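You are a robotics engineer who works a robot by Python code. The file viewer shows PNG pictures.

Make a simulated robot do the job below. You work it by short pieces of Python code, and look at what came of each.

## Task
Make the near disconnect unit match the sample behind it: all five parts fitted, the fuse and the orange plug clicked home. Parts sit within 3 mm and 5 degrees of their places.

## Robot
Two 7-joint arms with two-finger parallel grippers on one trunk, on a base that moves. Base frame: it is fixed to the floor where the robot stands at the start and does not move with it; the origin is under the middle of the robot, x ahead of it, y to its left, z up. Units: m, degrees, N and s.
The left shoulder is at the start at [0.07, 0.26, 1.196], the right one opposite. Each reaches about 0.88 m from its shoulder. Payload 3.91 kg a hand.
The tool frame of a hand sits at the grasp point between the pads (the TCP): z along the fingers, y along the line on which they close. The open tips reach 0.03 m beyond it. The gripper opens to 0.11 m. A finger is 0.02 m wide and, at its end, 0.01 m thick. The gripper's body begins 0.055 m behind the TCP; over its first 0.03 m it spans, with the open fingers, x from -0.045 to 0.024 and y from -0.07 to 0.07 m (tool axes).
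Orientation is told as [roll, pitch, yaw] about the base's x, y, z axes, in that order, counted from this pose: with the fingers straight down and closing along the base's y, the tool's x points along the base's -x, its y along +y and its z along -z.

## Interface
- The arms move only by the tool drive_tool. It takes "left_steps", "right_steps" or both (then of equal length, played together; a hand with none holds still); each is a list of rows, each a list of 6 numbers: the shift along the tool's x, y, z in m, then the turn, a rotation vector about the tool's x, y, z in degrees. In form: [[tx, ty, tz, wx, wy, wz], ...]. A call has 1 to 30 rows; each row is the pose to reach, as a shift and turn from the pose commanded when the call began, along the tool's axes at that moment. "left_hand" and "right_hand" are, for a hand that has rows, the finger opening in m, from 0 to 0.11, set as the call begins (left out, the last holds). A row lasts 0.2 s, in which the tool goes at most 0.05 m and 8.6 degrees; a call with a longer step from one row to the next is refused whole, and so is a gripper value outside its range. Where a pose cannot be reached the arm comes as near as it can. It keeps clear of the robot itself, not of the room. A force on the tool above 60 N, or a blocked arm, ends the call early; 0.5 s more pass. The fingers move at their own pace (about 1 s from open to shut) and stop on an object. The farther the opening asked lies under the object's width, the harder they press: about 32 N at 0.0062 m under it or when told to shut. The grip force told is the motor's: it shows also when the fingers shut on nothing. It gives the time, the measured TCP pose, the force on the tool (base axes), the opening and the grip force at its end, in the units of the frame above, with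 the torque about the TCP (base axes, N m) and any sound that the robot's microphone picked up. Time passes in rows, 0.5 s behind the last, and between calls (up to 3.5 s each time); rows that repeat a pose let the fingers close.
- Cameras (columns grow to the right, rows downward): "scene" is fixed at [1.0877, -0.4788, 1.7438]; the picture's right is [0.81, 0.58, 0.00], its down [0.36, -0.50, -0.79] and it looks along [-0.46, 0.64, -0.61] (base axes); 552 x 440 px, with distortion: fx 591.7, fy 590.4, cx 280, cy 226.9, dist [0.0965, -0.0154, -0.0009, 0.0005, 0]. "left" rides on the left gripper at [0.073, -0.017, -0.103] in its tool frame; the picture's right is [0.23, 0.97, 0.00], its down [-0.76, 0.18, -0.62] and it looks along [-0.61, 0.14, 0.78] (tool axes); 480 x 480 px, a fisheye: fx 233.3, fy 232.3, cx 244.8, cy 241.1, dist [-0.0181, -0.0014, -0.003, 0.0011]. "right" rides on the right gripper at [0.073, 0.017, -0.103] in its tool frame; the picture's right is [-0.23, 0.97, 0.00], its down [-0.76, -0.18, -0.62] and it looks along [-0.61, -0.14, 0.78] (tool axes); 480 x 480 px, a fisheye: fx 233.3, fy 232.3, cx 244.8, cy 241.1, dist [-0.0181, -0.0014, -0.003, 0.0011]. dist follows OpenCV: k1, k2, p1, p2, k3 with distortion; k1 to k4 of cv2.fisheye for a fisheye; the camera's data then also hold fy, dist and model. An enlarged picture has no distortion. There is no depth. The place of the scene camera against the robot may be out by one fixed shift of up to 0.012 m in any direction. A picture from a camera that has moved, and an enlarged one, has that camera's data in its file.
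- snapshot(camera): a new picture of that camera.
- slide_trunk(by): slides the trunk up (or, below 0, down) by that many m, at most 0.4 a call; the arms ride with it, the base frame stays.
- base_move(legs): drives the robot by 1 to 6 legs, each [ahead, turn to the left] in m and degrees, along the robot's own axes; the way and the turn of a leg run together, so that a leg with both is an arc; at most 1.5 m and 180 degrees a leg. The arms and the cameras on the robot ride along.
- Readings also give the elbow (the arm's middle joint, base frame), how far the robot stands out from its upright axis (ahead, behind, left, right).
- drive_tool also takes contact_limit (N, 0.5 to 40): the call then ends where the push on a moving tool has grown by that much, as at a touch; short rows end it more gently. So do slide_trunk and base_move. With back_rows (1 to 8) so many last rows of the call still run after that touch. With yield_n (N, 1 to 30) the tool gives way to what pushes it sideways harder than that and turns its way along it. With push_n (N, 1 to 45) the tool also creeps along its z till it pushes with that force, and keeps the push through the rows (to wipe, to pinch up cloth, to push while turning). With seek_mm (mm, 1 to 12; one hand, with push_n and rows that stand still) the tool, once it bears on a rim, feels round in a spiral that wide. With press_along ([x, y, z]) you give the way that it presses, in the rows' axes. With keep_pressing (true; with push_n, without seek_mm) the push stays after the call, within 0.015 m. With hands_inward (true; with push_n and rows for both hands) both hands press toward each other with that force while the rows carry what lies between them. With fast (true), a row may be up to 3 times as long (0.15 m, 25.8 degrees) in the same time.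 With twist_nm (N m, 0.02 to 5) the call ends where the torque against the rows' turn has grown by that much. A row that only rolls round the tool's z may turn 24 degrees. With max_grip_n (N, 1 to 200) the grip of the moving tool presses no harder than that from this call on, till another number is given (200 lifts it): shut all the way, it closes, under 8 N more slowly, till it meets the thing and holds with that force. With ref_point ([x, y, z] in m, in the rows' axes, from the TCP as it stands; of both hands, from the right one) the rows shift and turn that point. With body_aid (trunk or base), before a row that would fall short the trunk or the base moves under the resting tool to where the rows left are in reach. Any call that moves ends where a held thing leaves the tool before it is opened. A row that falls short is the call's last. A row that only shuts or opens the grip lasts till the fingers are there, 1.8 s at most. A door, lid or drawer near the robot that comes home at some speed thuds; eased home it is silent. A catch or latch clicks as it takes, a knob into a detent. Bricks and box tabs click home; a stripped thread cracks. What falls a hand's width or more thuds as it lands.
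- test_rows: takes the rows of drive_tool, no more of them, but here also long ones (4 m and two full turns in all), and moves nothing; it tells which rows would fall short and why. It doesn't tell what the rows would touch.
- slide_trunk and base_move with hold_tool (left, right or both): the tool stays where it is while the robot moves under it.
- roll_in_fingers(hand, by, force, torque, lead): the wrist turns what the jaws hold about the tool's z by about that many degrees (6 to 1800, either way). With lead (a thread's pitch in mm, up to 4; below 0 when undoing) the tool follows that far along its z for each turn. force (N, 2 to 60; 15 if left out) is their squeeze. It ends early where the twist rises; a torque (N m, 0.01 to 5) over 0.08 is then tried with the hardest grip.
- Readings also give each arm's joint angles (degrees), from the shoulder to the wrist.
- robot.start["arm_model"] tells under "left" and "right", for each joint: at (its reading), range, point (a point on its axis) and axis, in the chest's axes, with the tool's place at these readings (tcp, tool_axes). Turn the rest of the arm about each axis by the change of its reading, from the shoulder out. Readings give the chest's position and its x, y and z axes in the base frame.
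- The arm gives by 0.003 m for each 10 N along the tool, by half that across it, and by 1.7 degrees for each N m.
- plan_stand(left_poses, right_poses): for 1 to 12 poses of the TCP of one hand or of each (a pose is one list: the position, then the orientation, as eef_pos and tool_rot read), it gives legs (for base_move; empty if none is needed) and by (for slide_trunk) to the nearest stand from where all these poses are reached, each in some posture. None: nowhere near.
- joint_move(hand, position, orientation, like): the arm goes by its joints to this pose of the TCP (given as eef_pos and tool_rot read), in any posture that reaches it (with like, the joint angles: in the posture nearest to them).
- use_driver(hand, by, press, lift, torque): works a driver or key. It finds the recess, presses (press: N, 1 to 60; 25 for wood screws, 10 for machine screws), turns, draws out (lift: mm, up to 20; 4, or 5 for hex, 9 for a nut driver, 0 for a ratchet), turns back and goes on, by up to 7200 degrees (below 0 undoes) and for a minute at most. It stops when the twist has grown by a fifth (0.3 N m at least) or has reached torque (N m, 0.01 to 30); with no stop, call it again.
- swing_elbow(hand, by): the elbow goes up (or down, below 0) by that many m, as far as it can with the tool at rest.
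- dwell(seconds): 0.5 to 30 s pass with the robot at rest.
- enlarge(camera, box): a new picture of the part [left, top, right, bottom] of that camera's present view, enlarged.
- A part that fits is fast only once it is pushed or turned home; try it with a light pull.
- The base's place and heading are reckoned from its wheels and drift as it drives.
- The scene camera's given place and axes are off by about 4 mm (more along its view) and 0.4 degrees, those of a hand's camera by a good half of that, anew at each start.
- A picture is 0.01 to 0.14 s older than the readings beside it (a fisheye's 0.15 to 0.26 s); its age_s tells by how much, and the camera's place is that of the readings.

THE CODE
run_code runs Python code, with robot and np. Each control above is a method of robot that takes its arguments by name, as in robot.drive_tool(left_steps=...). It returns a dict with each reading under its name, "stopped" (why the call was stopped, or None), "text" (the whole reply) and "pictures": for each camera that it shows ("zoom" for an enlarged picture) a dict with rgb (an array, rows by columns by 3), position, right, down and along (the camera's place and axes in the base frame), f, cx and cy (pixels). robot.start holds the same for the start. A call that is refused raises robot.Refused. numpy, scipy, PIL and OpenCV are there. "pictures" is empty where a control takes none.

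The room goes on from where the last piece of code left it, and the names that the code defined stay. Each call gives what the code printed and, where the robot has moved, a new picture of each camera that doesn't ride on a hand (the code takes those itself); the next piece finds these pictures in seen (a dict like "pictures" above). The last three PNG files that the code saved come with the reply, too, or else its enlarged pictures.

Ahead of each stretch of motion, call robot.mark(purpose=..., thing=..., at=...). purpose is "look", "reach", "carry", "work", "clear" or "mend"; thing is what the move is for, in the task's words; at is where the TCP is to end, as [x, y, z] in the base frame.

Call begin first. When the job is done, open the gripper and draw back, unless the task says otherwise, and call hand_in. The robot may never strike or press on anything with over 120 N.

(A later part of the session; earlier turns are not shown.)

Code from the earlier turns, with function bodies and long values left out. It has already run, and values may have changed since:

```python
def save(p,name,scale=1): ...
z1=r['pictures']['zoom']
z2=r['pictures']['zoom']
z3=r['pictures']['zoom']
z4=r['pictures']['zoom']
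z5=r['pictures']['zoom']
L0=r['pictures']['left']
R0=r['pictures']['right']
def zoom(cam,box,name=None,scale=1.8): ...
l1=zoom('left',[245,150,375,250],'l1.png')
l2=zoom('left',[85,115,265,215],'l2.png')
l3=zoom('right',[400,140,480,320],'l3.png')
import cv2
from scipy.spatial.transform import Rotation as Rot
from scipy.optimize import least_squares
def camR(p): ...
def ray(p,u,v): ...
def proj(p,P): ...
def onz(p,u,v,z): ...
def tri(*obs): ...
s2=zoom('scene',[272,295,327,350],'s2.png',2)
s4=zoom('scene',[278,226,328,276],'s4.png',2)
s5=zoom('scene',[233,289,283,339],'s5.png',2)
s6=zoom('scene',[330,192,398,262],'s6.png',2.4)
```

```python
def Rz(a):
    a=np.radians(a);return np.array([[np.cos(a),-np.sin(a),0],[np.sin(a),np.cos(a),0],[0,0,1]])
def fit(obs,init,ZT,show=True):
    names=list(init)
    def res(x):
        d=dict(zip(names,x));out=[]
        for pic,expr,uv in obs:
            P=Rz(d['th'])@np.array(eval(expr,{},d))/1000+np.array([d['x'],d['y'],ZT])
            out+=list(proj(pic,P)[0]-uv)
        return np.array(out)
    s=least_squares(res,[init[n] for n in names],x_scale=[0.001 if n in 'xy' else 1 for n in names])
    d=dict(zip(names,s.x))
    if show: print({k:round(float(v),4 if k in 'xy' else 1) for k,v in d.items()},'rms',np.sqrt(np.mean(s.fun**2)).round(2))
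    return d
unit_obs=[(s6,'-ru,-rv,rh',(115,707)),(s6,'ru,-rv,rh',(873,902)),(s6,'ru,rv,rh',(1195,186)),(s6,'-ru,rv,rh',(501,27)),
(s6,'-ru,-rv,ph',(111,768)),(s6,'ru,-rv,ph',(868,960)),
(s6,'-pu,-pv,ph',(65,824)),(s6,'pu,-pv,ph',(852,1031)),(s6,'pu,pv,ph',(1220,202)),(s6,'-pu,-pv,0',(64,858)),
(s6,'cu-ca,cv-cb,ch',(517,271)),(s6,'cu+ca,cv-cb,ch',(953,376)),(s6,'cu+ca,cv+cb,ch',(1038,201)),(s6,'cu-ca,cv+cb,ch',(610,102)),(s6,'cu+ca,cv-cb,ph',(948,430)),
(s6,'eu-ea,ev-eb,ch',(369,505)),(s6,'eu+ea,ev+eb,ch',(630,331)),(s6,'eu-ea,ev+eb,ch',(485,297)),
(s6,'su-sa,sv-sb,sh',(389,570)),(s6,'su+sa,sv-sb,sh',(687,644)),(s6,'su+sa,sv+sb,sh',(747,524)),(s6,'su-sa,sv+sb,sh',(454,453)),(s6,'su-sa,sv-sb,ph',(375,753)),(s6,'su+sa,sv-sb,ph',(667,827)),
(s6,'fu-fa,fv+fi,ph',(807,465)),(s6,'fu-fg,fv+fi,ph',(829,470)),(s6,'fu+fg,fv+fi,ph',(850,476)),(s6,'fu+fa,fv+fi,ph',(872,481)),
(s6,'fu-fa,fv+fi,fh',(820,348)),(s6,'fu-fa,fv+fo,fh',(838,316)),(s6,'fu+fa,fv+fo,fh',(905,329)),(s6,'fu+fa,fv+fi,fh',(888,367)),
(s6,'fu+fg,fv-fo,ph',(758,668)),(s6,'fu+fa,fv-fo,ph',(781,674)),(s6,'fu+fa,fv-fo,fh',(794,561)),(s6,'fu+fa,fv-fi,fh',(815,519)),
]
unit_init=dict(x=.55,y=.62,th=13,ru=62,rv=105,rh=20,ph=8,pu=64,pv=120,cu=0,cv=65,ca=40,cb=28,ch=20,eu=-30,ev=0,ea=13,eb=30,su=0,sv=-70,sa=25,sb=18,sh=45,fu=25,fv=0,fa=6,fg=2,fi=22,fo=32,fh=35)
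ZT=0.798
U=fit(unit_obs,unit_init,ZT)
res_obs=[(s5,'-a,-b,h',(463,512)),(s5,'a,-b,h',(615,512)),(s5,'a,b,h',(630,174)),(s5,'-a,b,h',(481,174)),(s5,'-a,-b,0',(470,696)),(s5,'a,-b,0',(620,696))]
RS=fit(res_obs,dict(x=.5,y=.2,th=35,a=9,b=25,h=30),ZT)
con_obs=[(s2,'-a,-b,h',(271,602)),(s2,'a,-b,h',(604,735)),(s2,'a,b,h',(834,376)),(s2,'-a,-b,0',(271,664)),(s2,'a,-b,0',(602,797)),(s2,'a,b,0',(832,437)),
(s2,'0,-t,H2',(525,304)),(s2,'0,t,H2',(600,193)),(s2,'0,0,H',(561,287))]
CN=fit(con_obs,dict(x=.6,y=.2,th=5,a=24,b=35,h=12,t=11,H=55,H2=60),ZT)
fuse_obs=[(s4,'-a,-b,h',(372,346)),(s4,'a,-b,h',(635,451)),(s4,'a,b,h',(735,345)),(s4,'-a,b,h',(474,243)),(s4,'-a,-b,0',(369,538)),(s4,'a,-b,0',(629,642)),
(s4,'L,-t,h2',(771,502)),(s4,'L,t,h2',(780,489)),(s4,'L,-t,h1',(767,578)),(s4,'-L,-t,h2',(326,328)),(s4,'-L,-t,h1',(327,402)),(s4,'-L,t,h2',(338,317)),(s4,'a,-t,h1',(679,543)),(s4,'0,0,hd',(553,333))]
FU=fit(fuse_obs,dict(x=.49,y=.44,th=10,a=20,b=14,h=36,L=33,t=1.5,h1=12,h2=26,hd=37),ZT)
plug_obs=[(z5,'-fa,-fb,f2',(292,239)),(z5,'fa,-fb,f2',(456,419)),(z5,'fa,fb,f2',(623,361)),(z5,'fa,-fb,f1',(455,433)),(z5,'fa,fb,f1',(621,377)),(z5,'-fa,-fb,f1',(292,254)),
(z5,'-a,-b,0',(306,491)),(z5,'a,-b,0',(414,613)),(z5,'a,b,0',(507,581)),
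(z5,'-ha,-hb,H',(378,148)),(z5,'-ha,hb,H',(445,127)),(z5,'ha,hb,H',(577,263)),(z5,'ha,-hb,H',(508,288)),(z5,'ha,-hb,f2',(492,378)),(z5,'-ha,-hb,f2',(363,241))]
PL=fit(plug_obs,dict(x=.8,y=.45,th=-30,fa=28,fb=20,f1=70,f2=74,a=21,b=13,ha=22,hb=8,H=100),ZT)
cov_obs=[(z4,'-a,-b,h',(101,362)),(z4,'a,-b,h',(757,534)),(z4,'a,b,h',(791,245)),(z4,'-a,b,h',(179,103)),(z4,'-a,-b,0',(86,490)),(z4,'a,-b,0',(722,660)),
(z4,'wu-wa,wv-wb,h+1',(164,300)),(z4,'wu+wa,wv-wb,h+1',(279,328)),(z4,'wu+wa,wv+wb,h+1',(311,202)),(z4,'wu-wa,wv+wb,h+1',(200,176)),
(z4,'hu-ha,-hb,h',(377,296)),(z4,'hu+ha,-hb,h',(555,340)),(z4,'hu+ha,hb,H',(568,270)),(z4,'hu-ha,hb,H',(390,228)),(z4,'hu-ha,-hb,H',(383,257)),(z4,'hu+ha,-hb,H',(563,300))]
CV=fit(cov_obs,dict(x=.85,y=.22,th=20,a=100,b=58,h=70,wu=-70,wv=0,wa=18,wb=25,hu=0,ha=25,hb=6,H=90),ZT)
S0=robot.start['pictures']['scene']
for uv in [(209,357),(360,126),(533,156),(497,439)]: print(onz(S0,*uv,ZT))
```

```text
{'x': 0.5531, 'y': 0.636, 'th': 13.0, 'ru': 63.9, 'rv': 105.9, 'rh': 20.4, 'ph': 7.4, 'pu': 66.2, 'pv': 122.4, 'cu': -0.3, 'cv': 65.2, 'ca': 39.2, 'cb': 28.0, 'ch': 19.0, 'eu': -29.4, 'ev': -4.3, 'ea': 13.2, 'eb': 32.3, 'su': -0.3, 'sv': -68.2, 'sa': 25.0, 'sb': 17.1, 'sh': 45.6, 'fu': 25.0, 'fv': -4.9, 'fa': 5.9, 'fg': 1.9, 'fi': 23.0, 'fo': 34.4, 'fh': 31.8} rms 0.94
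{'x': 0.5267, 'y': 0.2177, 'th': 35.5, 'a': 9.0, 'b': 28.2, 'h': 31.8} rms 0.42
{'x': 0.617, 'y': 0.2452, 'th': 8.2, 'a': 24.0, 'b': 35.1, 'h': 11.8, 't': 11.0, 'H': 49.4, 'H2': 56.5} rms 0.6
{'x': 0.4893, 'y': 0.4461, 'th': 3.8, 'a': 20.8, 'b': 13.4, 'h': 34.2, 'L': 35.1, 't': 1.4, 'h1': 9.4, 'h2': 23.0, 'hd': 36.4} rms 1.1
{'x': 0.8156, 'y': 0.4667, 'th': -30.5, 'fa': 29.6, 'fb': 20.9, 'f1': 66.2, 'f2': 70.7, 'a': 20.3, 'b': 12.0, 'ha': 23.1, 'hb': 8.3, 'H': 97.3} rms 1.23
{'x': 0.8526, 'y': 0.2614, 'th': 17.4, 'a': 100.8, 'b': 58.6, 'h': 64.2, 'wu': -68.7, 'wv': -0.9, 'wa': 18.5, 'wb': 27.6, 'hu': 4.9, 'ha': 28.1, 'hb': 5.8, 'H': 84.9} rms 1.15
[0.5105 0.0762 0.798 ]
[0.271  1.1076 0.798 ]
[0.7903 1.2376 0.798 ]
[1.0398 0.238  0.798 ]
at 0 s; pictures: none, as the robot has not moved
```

```python
def uw(u,v,h,M=None):
    M=M or U
    return Rz(M['th'])@np.array([u,v,h])/1000+np.array([M['x'],M['y'],ZT])
poses={'con_pick':(uw(0,0,55,CN),0),'con_pl':(uw(0,65,62),-85),'res_pick':(uw(0,0,46,RS),-54.5),'res_pl':(uw(-29,-4,53),-77),
'fuse_pick':(uw(0,0,45,FU),3.8),'fuse_pl':(uw(25,-5,52),-77),'cov_pick':(uw(5,0,97,CV),-162.6),'cov_pl':(uw(0,5,104),-77),'plug_pick':(uw(0,0,104,PL),-30.5),'plug_pl':(uw(0,-68,111),13),'plug_hi':(uw(0,-68,210),13),'plug_hi2':(uw(0,0,210,PL),-30.5)}
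r=robot.plan_stand(left_poses=[list(map(float,p))+[0,0,y] for p,y in poses.values()]);print(r['text'])
AM=robot.start['arm_model']['left']
def fk(q,AM=AM):
    T=np.eye(4);pts=[]
    for i in range(7):
        a=np.array(AM['axis'][i]);a/=np.linalg.norm(a);p=np.array(AM['point'][i])
        pts.append(T[:3,:3]@p+T[:3,3])
        R=Rot.from_rotvec(a*np.radians(q[i]-AM['at'][i])).as_matrix()
        E=np.eye(4);E[:3,:3]=R;E[:3,3]=p-R@p;T=T@E
    return T[:3,:3]@np.array(AM['tcp'])+T[:3,3],T[:3,:3]@np.array(AM['tool_axes']).T,np.array(pts)
R0t=np.diag([-1.,1,-1])
def toolR(rpy): return Rot.from_euler('xyz',rpy,degrees=True).as_matrix()@R0t
rng=np.array(AM['range'])
def ik(p,R,q0,w=0.0002):
    def res(q):
        pp,RR,_=fk(q)
        return np.r_[(pp-p)*10,Rot.from_matrix(RR@R.T).as_rotvec()*3,(q-q0)*w]
    s=least_squares(res,np.clip(q0,rng[:,0]+4,rng[:,1]-4),bounds=(rng[:,0]+3,rng[:,1]-3))
    return s.x,np.linalg.norm(s.fun[:6])
for bx,dz in ((0.17,0),(0.18,-0.06)):
    print(bx,dz);q=np.array(AM['at'])
    for n,(p,y) in poses.items():
        q,e=ik(p-np.array([bx,0,1.1957+dz]),toolR([0,0,y]),q)
        print(n,p.round(3),y,q.round(0),round(e,4),'elbow',(fk(q)[2][3]+[bx,0,1.1957+dz]).round(2))
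# base outline
for uv in [(1052-720,135),(965-720,70),(1147-720,60)]:
    print([onz(R0,uv[0]/1.5,uv[1]/1.5,z).round(3) for z in (0.2,0.25,0.3)])
print(onz(l3,232,515,0),onz(l2,505,243,0))
```

```text
legs: [[0.0, 26.6], [0.1677, 0.0], [0.0, -41.6]]
by: 0.0
0.17 0
con_pick [0.617 0.245 0.853] 0 [-63. 144.  35. 124. -41.  -2. 167.] 0.6304 elbow [0.53 0.47 1.32]
con_pl [0.538 0.699 0.86 ] -85 [-55. 131. -31.  85.   3.  27.  41.] 0.0002 elbow [0.45 0.56 1.31]
res_pick [0.527 0.218 0.844] -54.5 [-63. 144.  33. 138. -39. -11. 120.] 0.7626 elbow [0.53 0.47 1.32]
res_pl [0.526 0.626 0.851] -77 [-45. 124. -18. 100. -21.  14.  42.] 0.0001 elbow [0.4  0.58 1.32]
fuse_pick [0.489 0.446 0.843] 3.8 [-53. 133.  -5. 130. -22. -13. 146.] 0.0002 elbow [0.46 0.54 1.32]
fuse_pl [0.579 0.637 0.85 ] -77 [-59. 139. -27.  91.   6.  22.  58.] 0.0001 elbow [0.49 0.52 1.31]
cov_pick [0.857 0.263 0.895] -162.6 [-63. 144.  41.  94. -42.  15. -14.] 1.3949 elbow [0.53 0.47 1.32]
cov_pl [0.552 0.641 0.902] -77 [-50. 101.  33.  91. -73.   7.  22.] 0.0001 elbow [0.33 0.63 1.23]
plug_pick [0.816 0.467 0.902] -30.5 [-63. 144.  22.  78. -37.  28. 104.] 0.5596 elbow [0.53 0.47 1.31]
plug_pl [0.568 0.57  0.909] 13 [-39. 118.   5. 105. -49.  12. 134.] 0.0001 elbow [0.38 0.59 1.32]
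plug_hi [0.568 0.57  1.008] 13 [-22. 123.   1. 107. -58.  22. 133.] 0.0 elbow [0.35 0.58 1.37]
plug_hi2 [0.816 0.467 1.008] -30.5 [-63. 144.  40.  65. -64.  32.  88.] 0.2828 elbow [0.53 0.47 1.32]
0.18 -0.06
con_pick [0.617 0.245 0.853] 0 [-63. 144.  45. 124. -51.   4. 169.] 0.321 elbow [0.54 0.46 1.26]
con_pl [0.538 0.699 0.86 ] -85 [-40. 131. -33.  90.  -9.  30.  34.] 0.0002 elbow [0.42 0.56 1.3 ]
res_pick [0.527 0.218 0.844] -54.5 [-63. 144.  46. 141. -51.  -5. 130.] 0.4551 elbow [0.54 0.46 1.26]
res_pl [0.526 0.626 0.851] -77 [-31.  94.  23.  99. -81.   2.  24.] 0.0005 elbow [0.29 0.64 1.15]
fuse_pick [0.489 0.446 0.843] 3.8 [-45. 108.  25. 137. -66.  -6. 150.] 0.0003 elbow [0.36 0.62 1.21]
fuse_pl [0.579 0.637 0.85 ] -77 [-38. 118.  -1.  93. -46.  19.  34.] 0.0002 elbow [0.38 0.59 1.25]
cov_pick [0.857 0.263 0.895] -162.6 [-63. 144.  49.  92. -52.  17. -16.] 1.1278 elbow [0.54 0.46 1.26]
cov_pl [0.552 0.641 0.902] -77 [-29. 102.  21.  93. -81.  10.  22.] 0.0002 elbow [0.32 0.63 1.2 ]
plug_pick [0.816 0.467 0.902] -30.5 [-63. 144.  32.  72. -52.  32.  96.] 0.2804 elbow [0.54 0.47 1.26]
plug_pl [0.568 0.57  0.909] 13 [-33. 107.  23. 106. -76.  11. 129.] 0.0001 elbow [0.34 0.62 1.23]
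plug_hi [0.568 0.57  1.008] 13 [-17. 116.  17. 105. -81.  23. 127.] 0.0 elbow [0.33 0.6  1.29]
plug_hi2 [0.816 0.467 1.008] -30.5 [-63. 144.  53.  58. -81.  29.  78.] 0.2205 elbow [0.54 0.46 1.26]
[array([ 0.234, -0.062,  0.2  ]), array([ 0.235, -0.057,  0.25 ]), array([ 0.235, -0.052,  0.3  ])]
[array([-0.05 , -0.244,  0.2  ]), array([-0.035, -0.23 ,  0.25 ]), array([-0.021, -0.216,  0.3  ])]
[array([0.06 , 0.244, 0.2  ]), array([0.068, 0.234, 0.25 ]), array([0.077, 0.223, 0.3  ])]
[0.5275 0.114  0.    ] [0.5288 0.1167 0.    ]
at 0 s; pictures: scene
```

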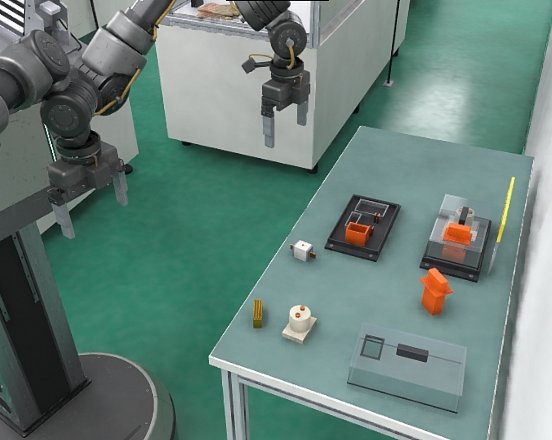

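```python
AMs=robot.start['arm_model']
def ik2(p,R,q0,AM,qn):
    rng=np.array(AM['range']);mid=rng.mean(1);half=(rng[:,1]-rng[:,0])/2
    def res(q):
        pp,RR,_=fk(q,AM)
        marg=half-np.abs(q-mid)
        return np.r_[(pp-p)*30,Rot.from_matrix(RR@R.T).as_rotvec()*10,np.maximum(0,35-marg)*0.0006,(q-qn)*0.00003]
    s=least_squares(res,np.clip(q0,rng[:,0]+1,rng[:,1]-1),bounds=(rng[:,0],rng[:,1]),max_nfev=60)
    return s.x,np.linalg.norm(s.fun[:6]),(half-np.abs(s.x-mid)).min()
def evalstand(arm,bx,by,hd,dz,verbose=False):
    AM=AMs[arm];q=np.array(AM['at']);out=[]
    for n,(p,y) in poses.items():
        pl=Rz(-hd)@(p-np.array([bx,by,1.1957+dz]))
        q,e,m=ik2(pl,toolR([0,0,y-hd]),q,AM,q)
        out.append(m if e<0.02 else -1)
        if verbose: print(n,y,q.round(0),round(e,3),round(m),(Rz(hd)@fk(q,AM)[2][3]+[bx,by,1.1957+dz]).round(2))
    return np.round(out)
import time;t=time.time()
for st in [(0.15,-0.03,-20,0),(0.15,-0.04,-30,0),(0.15,-0.03,-20,-0.1),(0.15,-0.04,-30,-0.1),(0.15,-0.03,-20,-0.2),(0.15,-0.04,-30,-0.2),(0.18,0,0,-0.2),(0.17,-0.015,-10,-0.2)]:
    print(st,evalstand('left',*st))
print(time.time()-t)
```

```text
(0.15, -0.03, -20, 0) [ 4. 39. -1. 30. 15. 38. 15. 32.  9. 33. 22. 20.]
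(0.15, -0.04, -30, 0) [ 9. 26. -1. 36. 17. 38. 12. 26.  3. 23. 14. 28.]
(0.15, -0.03, -20, -0.1) [ 0. 28. -1. 26.  8. 31.  7. 24. 20. 22. 12. 11.]
(0.15, -0.04, -30, -0.1) [ 3. 25. -1. 27. 11. 29. 20. 17. 28. 14.  6. 18.]
(0.15, -0.03, -20, -0.2) [ 0. 21. -1. 16.  7. 21.  1. 14. 12. 11.  2.  1.]
(0.15, -0.04, -30, -0.2) [ 2. 18. -1. 10.  0. 16. 12. 10. 18.  6.  0.  8.]
(0.18, 0, 0, -0.2) [-1. 21. -1. 21.  4. 20. -1. 16. -1. 15.  3. -1.]
(0.17, -0.015, -10, -0.2) [-1. 22. -1. 19.  3. 22. -1. 16.  2. 15.  4. -1.]
7.961574077606201
at 0 s; pictures: none, as the robot has not moved
```

```python
def uv2xy(u,v): return (Rz(13)@np.array([u,v,0]))[:2]
for u,v,hd,dz in [(0.2,0.5,13,0),(0.2,0.4,13,0),(0.22,0.4,13,-0.1),(0.2,0.35,25,0),(0.2,0.35,25,-0.1),(0.18,0.4,25,-0.1),(0.18,0.3,35,-0.1),(0.15,0.35,35,-0.1),(0.15,0.35,35,0),(0.12,0.3,50,0),(0.12,0.3,50,-0.1),(0.1,0.25,60,-0.05)]:
    x,y=uv2xy(u,v)
    print((u,v,hd,dz),(round(x,3),round(y,3)),evalstand('right',x,y,hd,dz))
```

```text
(0.2, 0.5, 13, 0) (np.float64(0.082), np.float64(0.532)) [-1. 10. 16. 20. 13. 20. -1. 19. -1.  0.  1. -1.]
(0.2, 0.4, 13, 0) (np.float64(0.105), np.float64(0.435)) [-1. -1. 11.  5. 23.  4. 10.  4. -1.  4.  6. -1.]
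(0.22, 0.4, 13, -0.1) (np.float64(0.124), np.float64(0.439)) [-1. -1. -1.  7. 13.  6. 13.  6.  0.  9.  9. -1.]
(0.2, 0.35, 25, 0) (np.float64(0.116), np.float64(0.386)) [-1.  1.  0. 12. 18. 13. 17. 12. 10. 12. 14.  6.]
(0.2, 0.35, 25, -0.1) (np.float64(0.116), np.float64(0.386)) [ 4.  2. -1. 13. 11. 14. 12. 12.  6. 14. 13.  0.]
(0.18, 0.4, 25, -0.1) (np.float64(0.085), np.float64(0.43)) [-1. 10. -1. 21.  9. 21.  9. 20.  1. 10.  9. -1.]
(0.18, 0.3, 35, -0.1) (np.float64(0.108), np.float64(0.333)) [ 7.  8. -1. 19. 12. 19. 10. 18.  8. 17. 16.  0.]
(0.15, 0.35, 35, -0.1) (np.float64(0.067), np.float64(0.375)) [-1. 16. -1. 25. 10. 23.  7. 24.  1. 12. 10. -1.]
(0.15, 0.35, 35, 0) (np.float64(0.067), np.float64(0.375)) [-1. 15.  3. 24. 17. 23. 15. 24.  7. 10. 12.  1.]
(0.12, 0.3, 50, 0) (np.float64(0.049), np.float64(0.319)) [-1. 22. -1. 24. 14. 23. 11. 23.  9. 13. 14.  3.]
(0.12, 0.3, 50, -0.1) (np.float64(0.049), np.float64(0.319)) [-1. 22. -1. 23.  6. 22.  0. 21.  4. 14. 12. -1.]
(0.1, 0.25, 60, -0.05) (np.float64(0.041), np.float64(0.266)) [ 2. 21. -1. -1.  3. -1. 26. -1.  6.  0.  0.  1.]
at 0 s; pictures: none, as the robot has not moved
```

```python
def ik3(p,q0,AM):
    rng=np.array(AM['range'])[:6];mid=rng.mean(1);half=(rng[:,1]-rng[:,0])/2
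    def res(q):
        pp,RR,_=fk(np.r_[q,0],AM)
        marg=half-np.abs(q-mid)
        return np.r_[(pp-p)*30,(RR[:,2]-[0,0,-1])*10,np.maximum(0,35-marg)*0.0006,(q-q0)*0.00003]
    s=least_squares(res,np.clip(q0,rng[:,0]+1,rng[:,1]-1),bounds=(rng[:,0],rng[:,1]),max_nfev=150)
    R=fk(np.r_[s.x,0],AM)[1]
    return s.x,np.linalg.norm(s.fun[:6]),(half-np.abs(s.x-mid)).min(),np.degrees(np.arctan2(-R[1,0],-R[0,0]))
for z in (-0.35,-0.2):
  print('z',z)
  for x in (0.3,0.4,0.5,0.6,0.7):
    row=[]
    for y in (0.2,0.1,0,-0.1,-0.2,-0.3,-0.4):
        q,e,m,yw=ik3(np.array([x,y,z]),np.array([100,20,-80,110,-70,10.]),AMs['right'])
        row.append('%3d/%4d'%(m,yw%360) if e<0.02 else '   --   ')
    print(x,' | '.join(row))
print(ik3(np.array([.4,-.26,-.35]),np.array([100,20,-80,110,-70,10.]),AMs['right']))
print(ik3(np.array([.55,-.1,-.3]),np.array([100,20,-80,110,-70,10.]),AMs['right']))
```

```text
z -0.35
0.3    --    |   0/ 216 |  10/ 220 |   7/ 218 |   0/ 206 |    --    |   5/ 155
0.4    --    |   3/ 199 |  17/ 200 |  24/ 195 |  18/ 184 |  18/ 167 |  17/ 147
0.5    --    |   2/ 178 |  18/ 180 |  24/ 176 |  23/ 167 |  21/ 154 |  20/ 137
0.6    --    |    --    |  11/ 158 |  22/ 157 |  22/ 150 |  21/ 139 |  20/ 125
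0.7    --    |    --    |    --    |    --    |   2/ 137 |   4/ 126 |    --   
z -0.2
0.3    --    |   2/ 225 |  13/ 227 |   0/ 219 |    --    |    --    |    --   
0.4    --    |   5/ 206 |  19/ 206 |  17/ 201 |  10/ 191 |   9/ 174 |   8/ 153
0.5    --    |   4/ 186 |  19/ 187 |  25/ 182 |  22/ 173 |  17/ 159 |  12/ 141
0.6    --    |    --    |  12/ 165 |  21/ 162 |  20/ 155 |  17/ 143 |  13/ 128
0.7    --    |    --    |    --    |    --    |   3/ 135 |   2/ 124 |    --   
(array([  97.7115,   36.7908, -123.2806,  126.4133,  -62.8823,  -11.3216]), np.float64(6.600147572202648e-05), np.float64(17.586701181928333), np.float64(175.06403834088673))
(array([ 103.1761,    7.8612, -122.0501,   88.5338,  -60.1081,   13.7892]), np.float64(3.0616387886155744e-05), np.float64(23.89192878956552), np.float64(170.62662097337574))
at 0 s; pictures: none, as the robot has not moved
```

```python
poses={'con_hi':(uw(0,0,150,CN),-55),'con_pick':(uw(0,0,55,CN),-55),'con_pl':(uw(0,65,62),-140),'res_pick':(uw(0,0,46,RS),-54.5),'res_hi':(uw(0,0,120,RS),-54.5),'res_pl':(uw(-29,-4,53),-77),
'fuse_pick':(uw(0,0,45,FU),3.8),'fuse_hi':(uw(0,0,120,FU),3.8),'fuse_pl':(uw(25,-5,52),-77),'cov_pick':(uw(5,0,97,CV),-162.6),'cov_hi':(uw(-20,0,220,CV),-162.6),'cov_pl':(uw(0,5,104),-77),'plug_pick':(uw(0,0,104,PL),-30.5),'plug_hi2':(uw(-20,0,200,PL),-30.5),'plug_hi':(uw(0,-68,200),13),'plug_pl':(uw(0,-68,111),13)}
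print(list(poses))
for sx,sy in [(0.25,0.27),(0.26,0.3),(0.24,0.3),(0.26,0.24)]:
  for hd in (15,22,30):
    for dz in (0.0,-0.05):
        c=np.array([sx,sy,0])-Rz(hd)@np.array([0.07,-0.26,0])
        m=evalstand('right',c[0],c[1],hd,dz)
        print((sx,sy,hd,dz),c[:2].round(3),m,m.min())
```

```text
['con_hi', 'con_pick', 'con_pl', 'res_pick', 'res_hi', 'res_pl', 'fuse_pick', 'fuse_hi', 'fuse_pl', 'cov_pick', 'cov_hi', 'cov_pl', 'plug_pick', 'plug_hi2', 'plug_hi', 'plug_pl']
(0.25, 0.27, 15, 0.0) [0.115 0.503] [13. 18.  7.  8.  1. 17. 11.  5. 17. 16. 10. 16.  5.  7.  9.  7.] 1.0
(0.25, 0.27, 15, -0.05) [0.115 0.503] [11. 15.  8.  3. -1. 17.  7.  3. 18. 13.  8. 17.  6.  4.  9.  8.] -1.0
(0.25, 0.27, 22, 0.0) [0.088 0.485] [ 9. 16. 14.  8.  1. 24. 11.  5. 24. 15.  8. 23.  5.  5.  9.  7.] 1.0
(0.25, 0.27, 22, -0.05) [0.088 0.485] [ 6. 12. 14.  3. -1. 24.  7.  3. 25. 12.  4. 23.  5.  2.  8.  8.] -1.0
(0.25, 0.27, 30, 0.0) [0.059 0.46 ] [ 3. 14. 22.  8.  0. 25. 11.  5. 24. 14.  4. 25.  4.  4.  8.  6.] 0.0
(0.25, 0.27, 30, -0.05) [0.059 0.46 ] [ 0.  8. 22.  3. -1. 25.  7.  3. 24. 10.  0. 25.  3.  0.  8.  8.] -1.0
(0.26, 0.3, 15, 0.0) [0.125 0.533] [10. 17. 11.  8.  0. 20.  7.  0. 21. 16. 10. 20.  5.  8. 10.  8.] 0.0
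(0.26, 0.3, 15, -0.05) [0.125 0.533] [ 8. 13. 12.  2. -1. 20.  2. -1. 22. 13.  7. 20.  5.  6. 10. 10.] -1.0
(0.26, 0.3, 22, 0.0) [0.098 0.515] [ 5. 15. 18.  8.  0. 25.  6.  0. 25. 15.  7. 26.  4.  7. 10.  8.] 0.0
(0.26, 0.3, 22, -0.05) [0.098 0.515] [ 2. 10. 18.  2. -1. 26.  2. -1. 25. 11.  3. 27.  4.  4. 10. 10.] -1.0
(0.26, 0.3, 30, 0.0) [0.069 0.49 ] [ 0. 13. 24.  7.  2. -1. -1. -1. -1. -1.  9. -1. -1. -1. -1. -1.] -1.0
(0.26, 0.3, 30, -0.05) [0.069 0.49 ] [ 0.  5. 25.  1.  0. -1. -1. -1. -1.  3.  6. -1. -1. -1. -1. -1.] -1.0
(0.24, 0.3, 15, 0.0) [0.105 0.533] [11. 18. 12. 11.  5. 21. 10.  3. 22. 15.  9. 21.  3.  6.  6.  4.] 3.0
(0.24, 0.3, 15, -0.05) [0.105 0.533] [ 8. 14. 12.  7.  2. 22.  5.  1. 22. 12.  6. 21.  3.  2.  6.  6.] 1.0
(0.24, 0.3, 22, 0.0) [0.078 0.515] [ 6. 16. 19. 11.  2. 25. 10.  3. 24. 14.  6. 25.  2.  4.  6.  4.] 2.0
(0.24, 0.3, 22, -0.05) [0.078 0.515] [ 3. 10. 19.  5.  0. 26.  5.  1. 25. 11.  2. 26.  2.  0.  6.  6.] 0.0
(0.24, 0.3, 30, 0.0) [0.049 0.49 ] [ 0. 13. 24. 11. -1. 25. 10.  3. 24. 13.  2. 25.  1.  2.  6.  4.] -1.0
(0.24, 0.3, 30, -0.05) [0.049 0.49 ] [ 0.  6. 24.  1. -1. 25.  5.  1. 24.  9.  0. 24.  1.  0.  5.  5.] -1.0
(0.26, 0.24, 15, 0.0) [0.125 0.473] [15. 19.  2.  5. -1. 12. 14.  7. 13. 17. 12. 12.  7.  9. 11.  9.] -1.0
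(0.26, 0.24, 15, -0.05) [0.125 0.473] [14. 17.  3.  0. -1. 13.  9.  5. 13. 14. 10. 12.  7.  6. 11. 10.] -1.0
(0.26, 0.24, 22, 0.0) [0.098 0.455] [12. 17.  9.  5. -1. 19. 14.  7. 20. 16.  9. 19.  7.  7. 10.  8.] -1.0
(0.26, 0.24, 22, -0.05) [0.098 0.455] [ 9. 14. 10.  0. -1. 19.  9.  5. 20. 13.  6. 19.  6.  3. 10. 10.] -1.0
(0.26, 0.24, 30, 0.0) [0.069 0.43 ] [ 6. 15. 17.  5. -1. 25. 14.  7. 24. 15.  6. 24.  6.  5. 10.  8.] -1.0
(0.26, 0.24, 30, -0.05) [0.069 0.43 ] [ 3. 10. 18.  0. -1. 25.  9.  5. 24. 11.  2. 25.  5.  1. 10. 10.] -1.0
at 0 s; pictures: none, as the robot has not moved
```

```python
for uv in [(313,172),(185,146),(128,170),(45,235),(388,85)]: print(uv,onz(S0,*uv,0))
poses['plug_pick']=(poses['plug_pick'][0],-210.5);poses['plug_hi2']=(poses['plug_hi2'][0],-210.5);poses['plug_hi']=(poses['plug_hi'][0],-167);poses['plug_pl']=(poses['plug_pl'][0],-167)
for dz in (0,0.03,0.06): print(evalstand('right',0.095,0.49,20,dz))
evalstand('right',0.095,0.49,20,0.0,True)
a=zoom('scene',[0,0,240,260],'a.png',1.8)
b=zoom('scene',[235,50,325,155],'b.png',2)
c=zoom('scene',[40,135,140,245],'c.png',2)
```

```text
(313, 172) [-0.3652  1.8433  0.    ]
(185, 146) [-1.1207  1.6412  0.    ]
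(128, 170) [-1.1916  1.268   0.    ]
(45, 235) [-1.0764  0.6514  0.    ]
(388, 85) [-0.5544  3.0655  0.    ]
[10. 17. 12.  8.  1. 22. 11.  5. 22. 15.  8. 21. 18. 17. 27. 26.]
[12. 20. 12. 12.  3. 22. 15.  7. 22. 17. 10. 21. 19. 17. 27. 25.]
[14. 23. 12. 16.  7. 21. 18. 10. 22. 18. 12. 21. 19. 16. 26. 25.]
con_hi -55 [ 118.   61. -126.  125.  -74.    5. -135.] 0.0 10 [0.54 0.03 1.28]
con_pick -55 [  99.   61. -122.  119.  -67.   -7. -140.] 0.0 17 [0.55 0.04 1.21]
con_pl -140 [  98.  -11. -119.   82.  -61.   12.  -16.] 0.0 12 [0.56 0.49 1.23]
res_pick -54.5 [  95.   69. -121.  136.  -70.  -17. -133.] 0.0 8 [ 0.52 -0.    1.19]
res_hi -54.5 [ 114.   70. -125.  143.  -77.   -5. -126.] 0.0 1 [ 0.51 -0.01  1.24]
res_pl -77 [  98.   -1. -119.  100.  -60.    3.  -73.] 0.0 22 [0.59 0.43 1.23]
fuse_pick 3.8 [  97.   20. -125.  133.  -61.  -16. -147.] 0.0 11 [0.63 0.3  1.23]
fuse_hi 3.8 [ 111.   20. -123.  139.  -59.   -5. -142.] 0.0 5 [0.61 0.29 1.31]
fuse_pl -77 [  97.   -1. -120.   89.  -60.    8.  -83.] 0.0 22 [0.59 0.43 1.23]
cov_pick -162.6 [  97.   32. -126.   46.  -69.   26.  -71.] 0.0 15 [0.62 0.21 1.22]
cov_hi -162.6 [ 114.   36. -133.   60.  -76.   31.  -67.] 0.0 8 [0.6  0.18 1.31]
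cov_pl -77 [ 105.   -2. -119.   97.  -59.   12.  -75.] 0.0 21 [0.58 0.43 1.28]
plug_pick -210.5 [  98.   15. -126.   53.  -66.   27.    2.] 0.0 18 [0.62 0.33 1.23]
plug_hi2 -210.5 [ 111.   14. -130.   63.  -67.   34.    8.] 0.0 17 [0.61 0.32 1.31]
plug_hi -167 [ 120.    9. -120.  110.  -57.   20.   16.] 0.0 27 [0.58 0.35 1.37]
plug_pl -167 [ 107.    8. -121.  107.  -58.    8.   14.] 0.0 26 [0.6  0.37 1.29]
a.png (443, 552, 3) 1019.0 480.7 385.7 1.72 times; it has an f, cx and cy of it
b.png (443, 552, 3) 2524.8 275.9 749.6 4.27 times; it has an f, cx and cy of it
c.png (443, 552, 3) 2393.8 1035.5 369.6 4.05 times; it has an f, cx and cy of it
at 0 s; pictures: a.png, b.png, c.png
```

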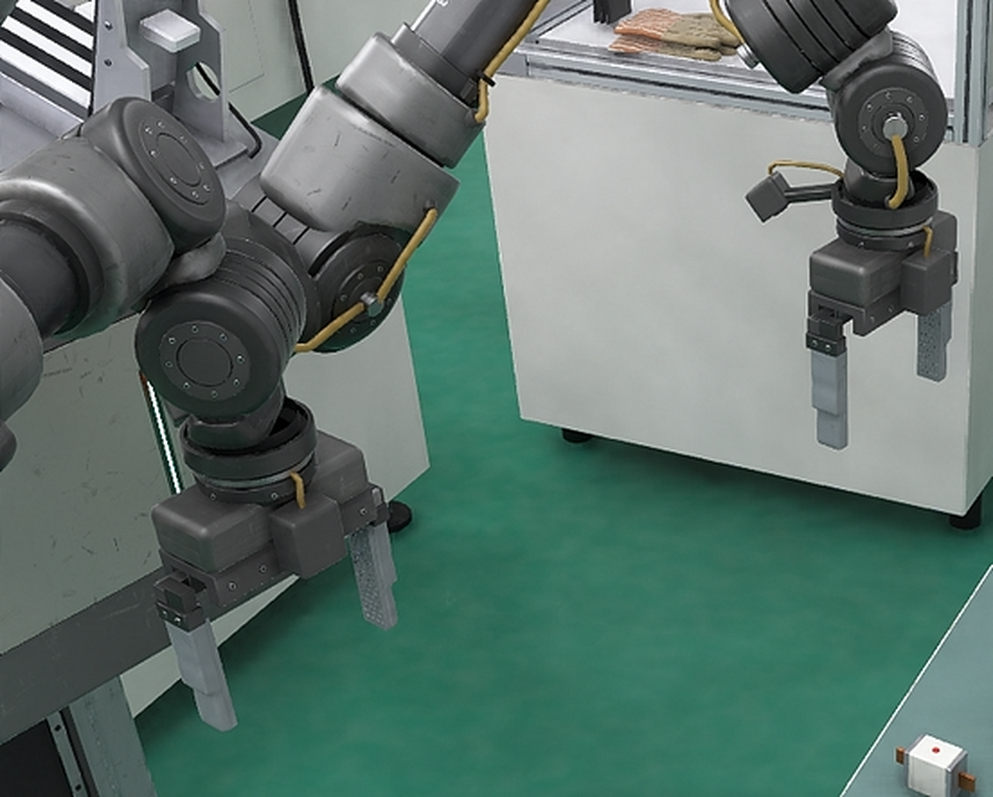

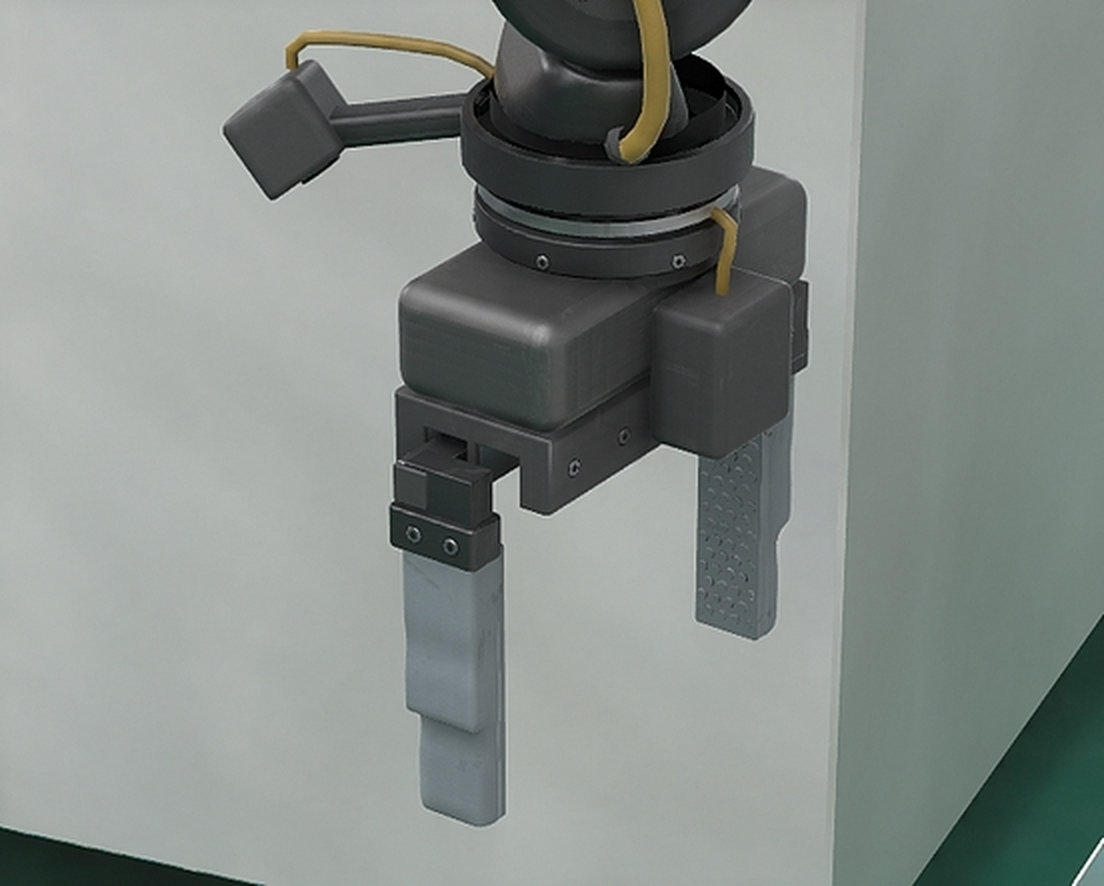

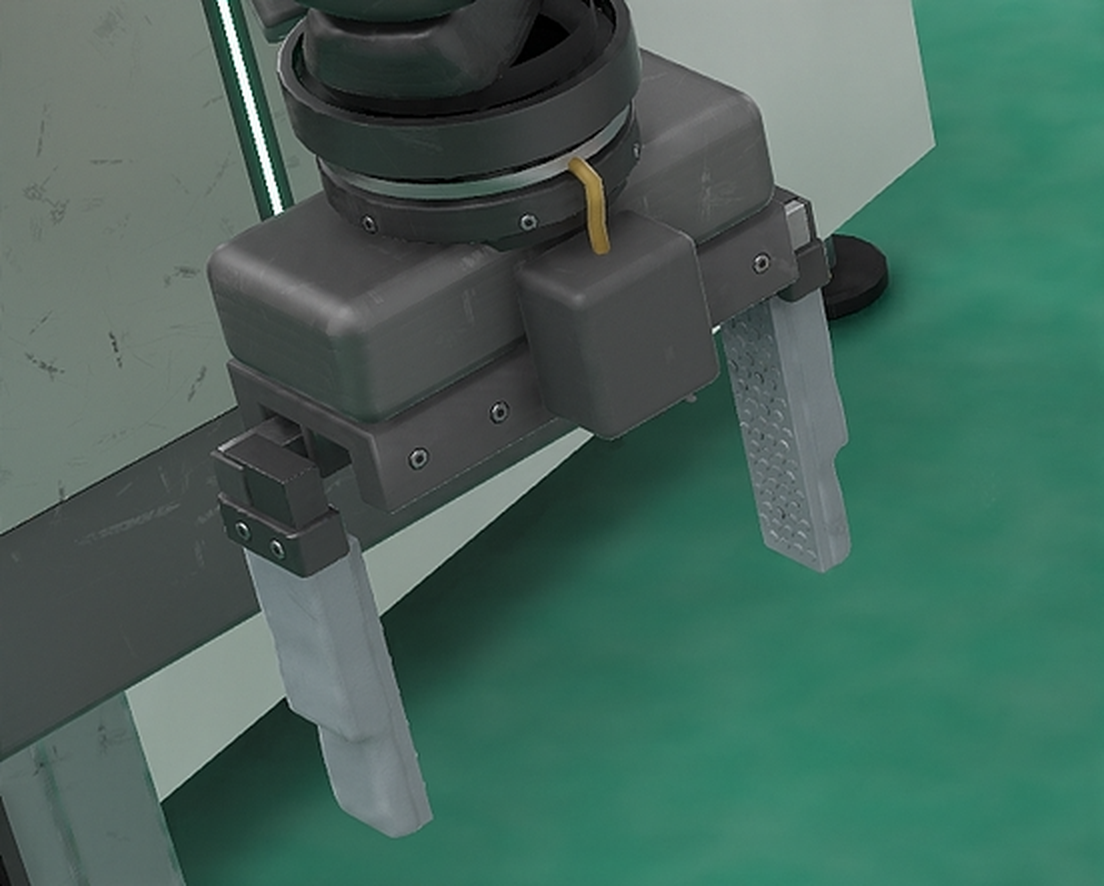

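```python
def sim(legs,p=(-0.003,0.0016,0)):
    x,y,h=p;path=[]
    for d,t in legs:
        for i in range(50):
            hm=np.radians(h+t/100);x+=d/50*np.cos(hm);y+=d/50*np.sin(hm);h+=t/50;path.append((x,y,h))
    return np.array(path)
f=lambda v:[[0.06,v[0]],[v[1],0],[0.10,21-v[0]]]
s=least_squares(lambda v:sim(f(v))[-1][:2]-[0.095,0.49],[90,.35]);legs=[[float(a),float(b)] for a,b in f(s.x)];print(legs,sim(legs)[-1])
robot.mark(purpose='reach',thing='contactor (white round part)',at=[float(v) for v in uw(0,0,55,CN)])
r=robot.base_move(legs=legs);print(r['text']);last=r
```

```text
[[0.06, 89.15403085187079], [0.37320391035431766, 0.0], [0.1, -68.15403085187079]] [ 0.095  0.49  21.   ]
time: 9.3
left_eef_pos: [0.3829, 1.0578, 1.1343]
left_tool_rot: [-0.1, -0.1, 17.8]
left_ft_force: [1.0, 0.6, -0.3]
left_wrist_torque: [0.04, -0.02, -0.02]
left_grip_width: 0.1098
left_grasp_force: 0.0
left_joint angles: [-17.1, 137.8, 14.4, 113.7, -60.1, 36.8, 137.5]
left_elbow: [0.142, 1.0336, 1.4615]
right_eef_pos: [0.417, 0.6103, 1.1223]
right_tool_rot: [0.0, 0.0, 17.8]
right_ft_force: [0.3, -0.5, -0.4]
right_wrist_torque: [0.02, 0.02, 0.01]
right_grip_width: 0.1102
right_grasp_force: 0.0
right_joint angles: [119.2, -2.7, -77.1, 120.2, -83.6, 30.5, -142.0]
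right_elbow: [0.5657, 0.4121, 1.386]
trunk travel left (down, up): [-0.706, 0.234]
robot x, y, heading: [0.1252, 0.4924, 17.8]
stands out: [0.479, 0.284, 0.592, 0.323]
chest position: [0.1214, 0.4956, 1.1971]
chest axes: [[0.9519, 0.3063, 0.0003], [-0.3063, 0.9519, -0.0007], [-0.0005, 0.0005, 1.0]]
at 9 s; pictures: scene
```

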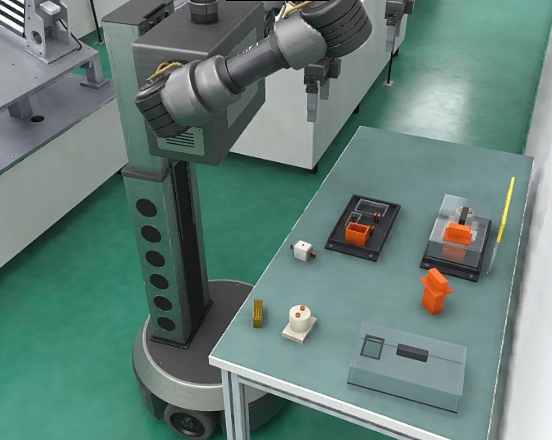

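```python
print({k:(v if k!='rgb' else v.shape) for k,v in seen['scene'].items()})
r=robot.snapshot(camera='right');R1=r['pictures']['right'];save(R1,'r1.png',2);R1['scale']=2
print({k:(v if k!='rgb' else v.shape) for k,v in R1.items()})
def zoomat(cam,P,half,name,scale=2,full=None):
    full=full or robot.snapshot(camera=cam)['pictures'][cam]
    full=dict(full);full['scale']=1
    u,v=proj(full,P)[0]
    H,W=full['rgb'].shape[:2]
    z=zoom(cam,[int(max(0,u-half)),int(max(0,v-half)),int(min(W,u+half)),int(min(H,v+half))],name,scale)
    z['tcp']=np.array(last['right_eef_pos']);z['rot']=np.array(last['right_tool_rot']);z['w']=last['right_grip_width']
    return z
r1a=zoomat('right',uw(0,0,20),60,'r1a.png',2.2,R1)
f1=zoomat('scene',np.array(last['right_eef_pos'])+[0,0,.01],32,'f1.png',2)
```

```text
{'position': array([ 1.0878, -0.4788,  1.7438]), 'right': array([0.8111, 0.5849, 0.    ]), 'down': array([ 0.3588, -0.4976, -0.7897]), 'along': array([-0.4619,  0.6405, -0.6135]), 'f': 591.7, 'cx': 280.0, 'cy': 226.9, 'fy': 590.4, 'dist': array([ 0.0965, -0.0154, -0.0009,  0.0005,  0.    ]), 'model': 'radial', 'age_s': 0.129, 'rgb': (440, 552, 3)}
{'position': array([0.3413, 0.6041, 1.2255]), 'right': array([-0.0818,  0.9966,  0.0003]), 'down': array([0.7795, 0.0638, 0.6231]), 'along': array([ 0.621 ,  0.0512, -0.7821]), 'f': 233.3, 'cx': 244.8, 'cy': 241.1, 'fy': 232.3, 'dist': array([-0.0181, -0.0014, -0.003 ,  0.0011]), 'model': 'fisheye', 'age_s': 0.183, 'rgb': (480, 480, 3), 'scale': 2}
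r1a.png (480, 480, 3) 842.4 209.3 420.3 3.61 times; it has an f, cx and cy of it
f1.png (443, 552, 3) 4134.7 -2.3 1118.2 6.99 times; it has an f, cx and cy of it
at 9 s; pictures: r1.png, r1a.png, f1.png
```

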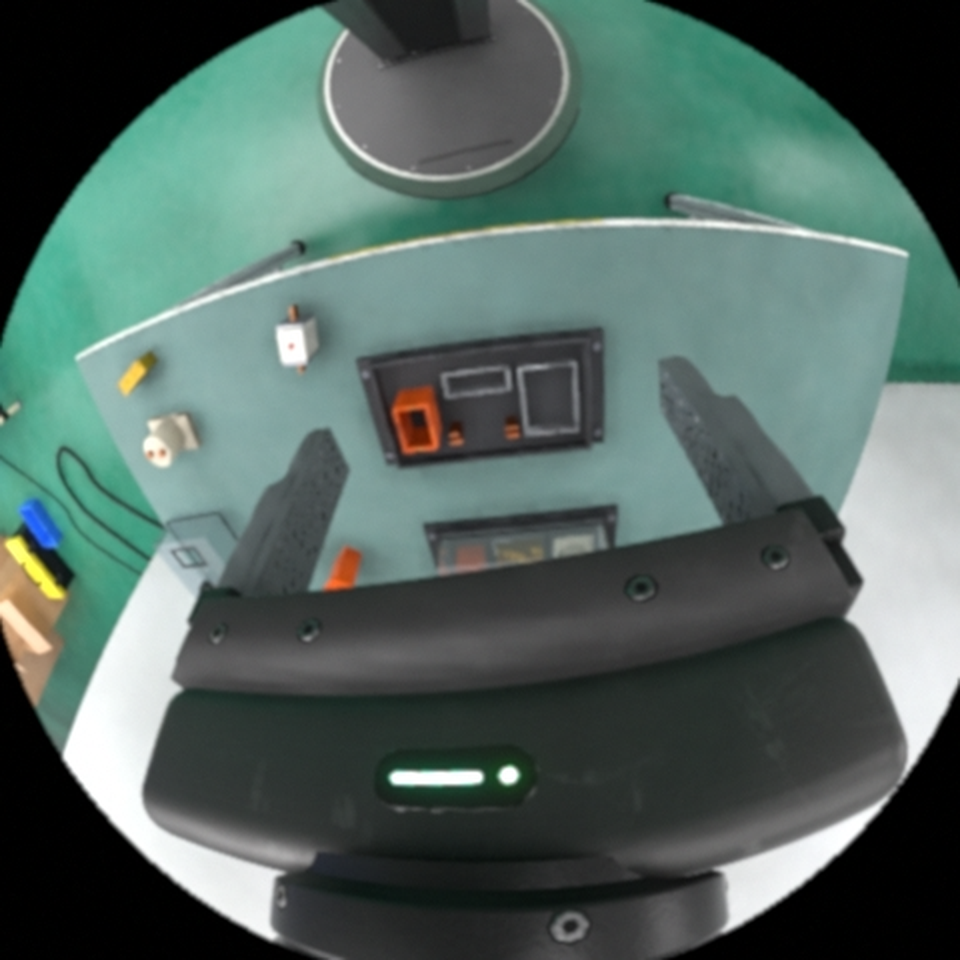

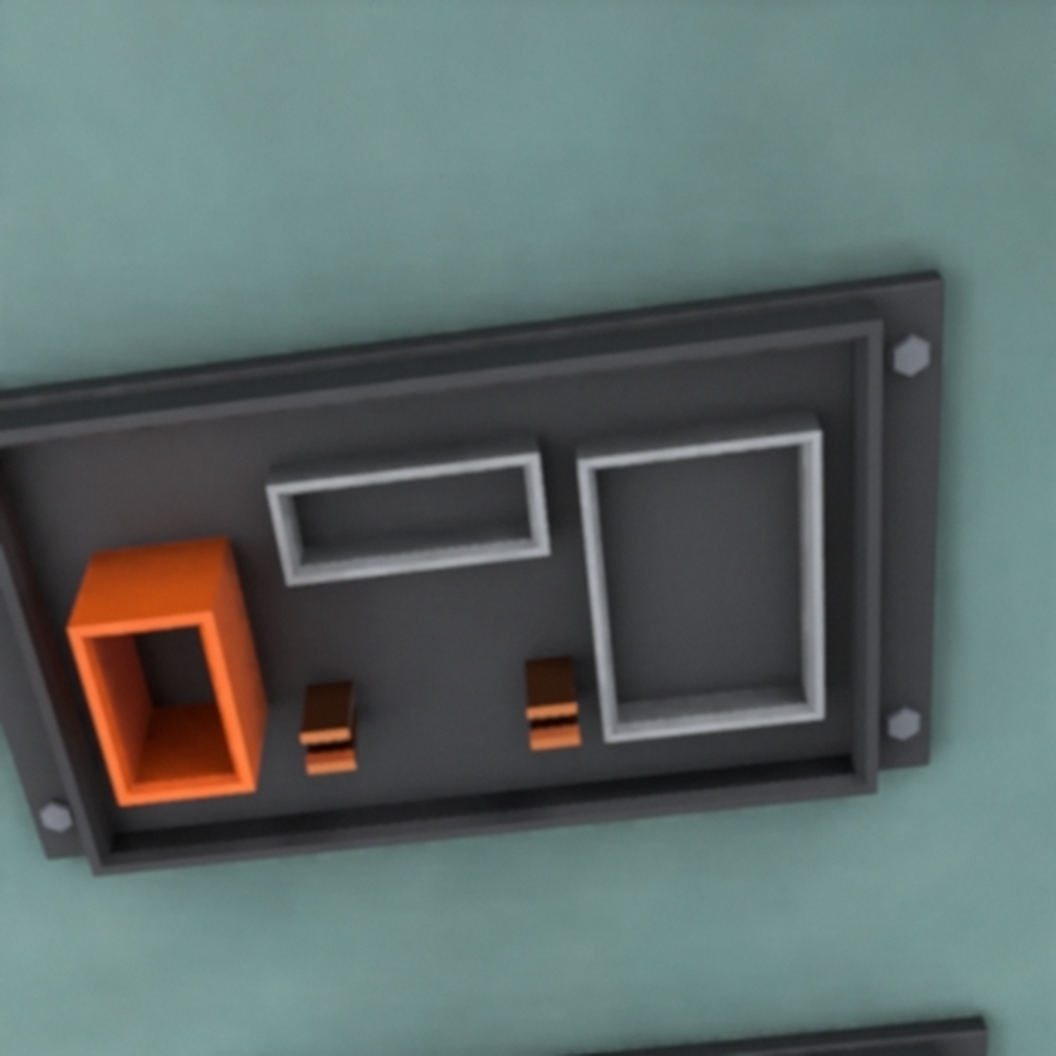

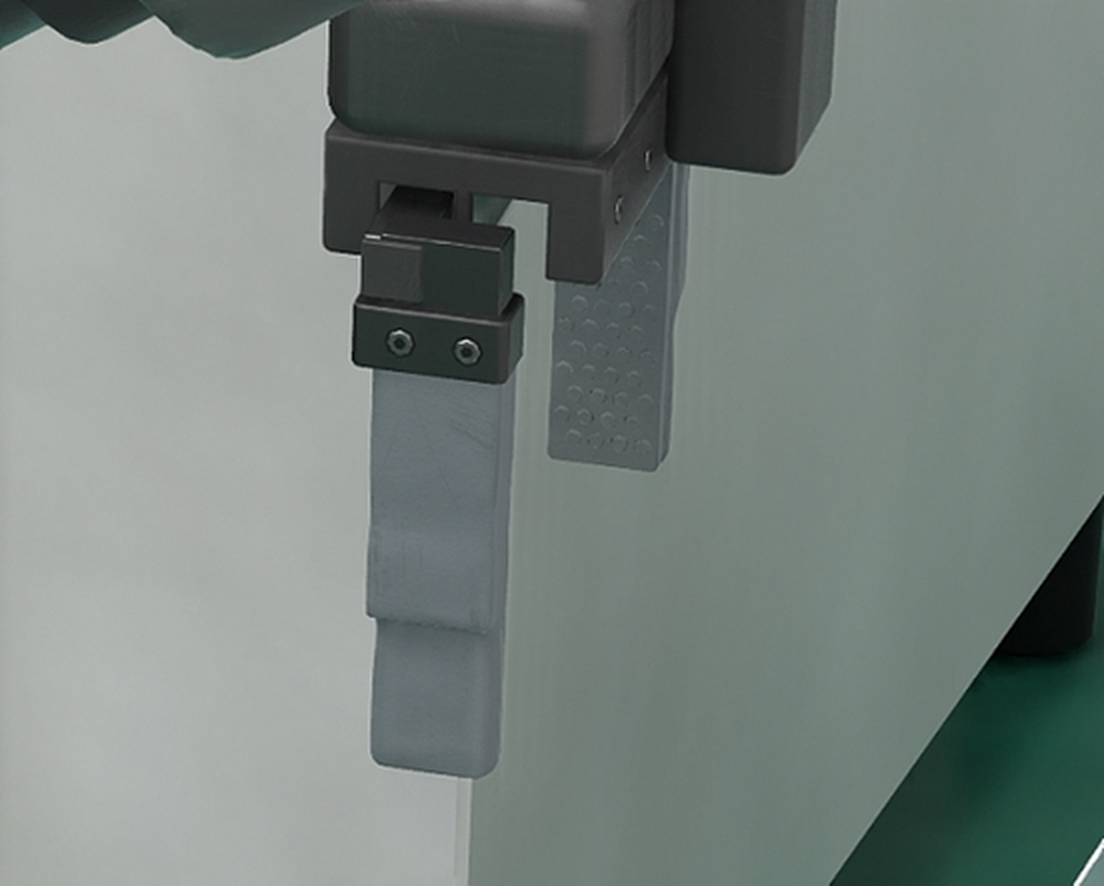

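```python
Tp=np.array(last['right_eef_pos']);TR=toolR(last['right_tool_rot'])
r1b=zoomat('right',Tp+TR@[0,-.055,.025],32,'r1b.png',2,R1)
r1c=zoomat('right',Tp+TR@[0,.055,.025],32,'r1c.png',2,R1)
r1d=zoomat('right',(uw(0,0,20,FU)+uw(-50,-110,10))/2,36,'r1d.png',2,R1)
print(proj(r1b,[Tp+TR@[.01,-.0551,.03],Tp+TR@[-.01,-.0551,.03]]),proj(r1c,[Tp+TR@[.01,.0551,.03],Tp+TR@[-.01,.0551,.03]]))
```

```text
r1b.png (480, 480, 3) 1494.8 777.4 354.9 6.41 times; it has an f, cx and cy of it
r1c.png (480, 480, 3) 1391.0 -311.2 565.1 5.96 times; it has an f, cx and cy of it
r1d.png (480, 480, 3) 1230.4 665.4 662.9 5.27 times; it has an f, cx and cy of it
[[462.8741 292.1675]
 [625.0777 598.3019]] [[415.6886 302.253 ]
 [415.8429 652.2975]]
at 9 s; pictures: r1b.png, r1c.png, r1d.png
```

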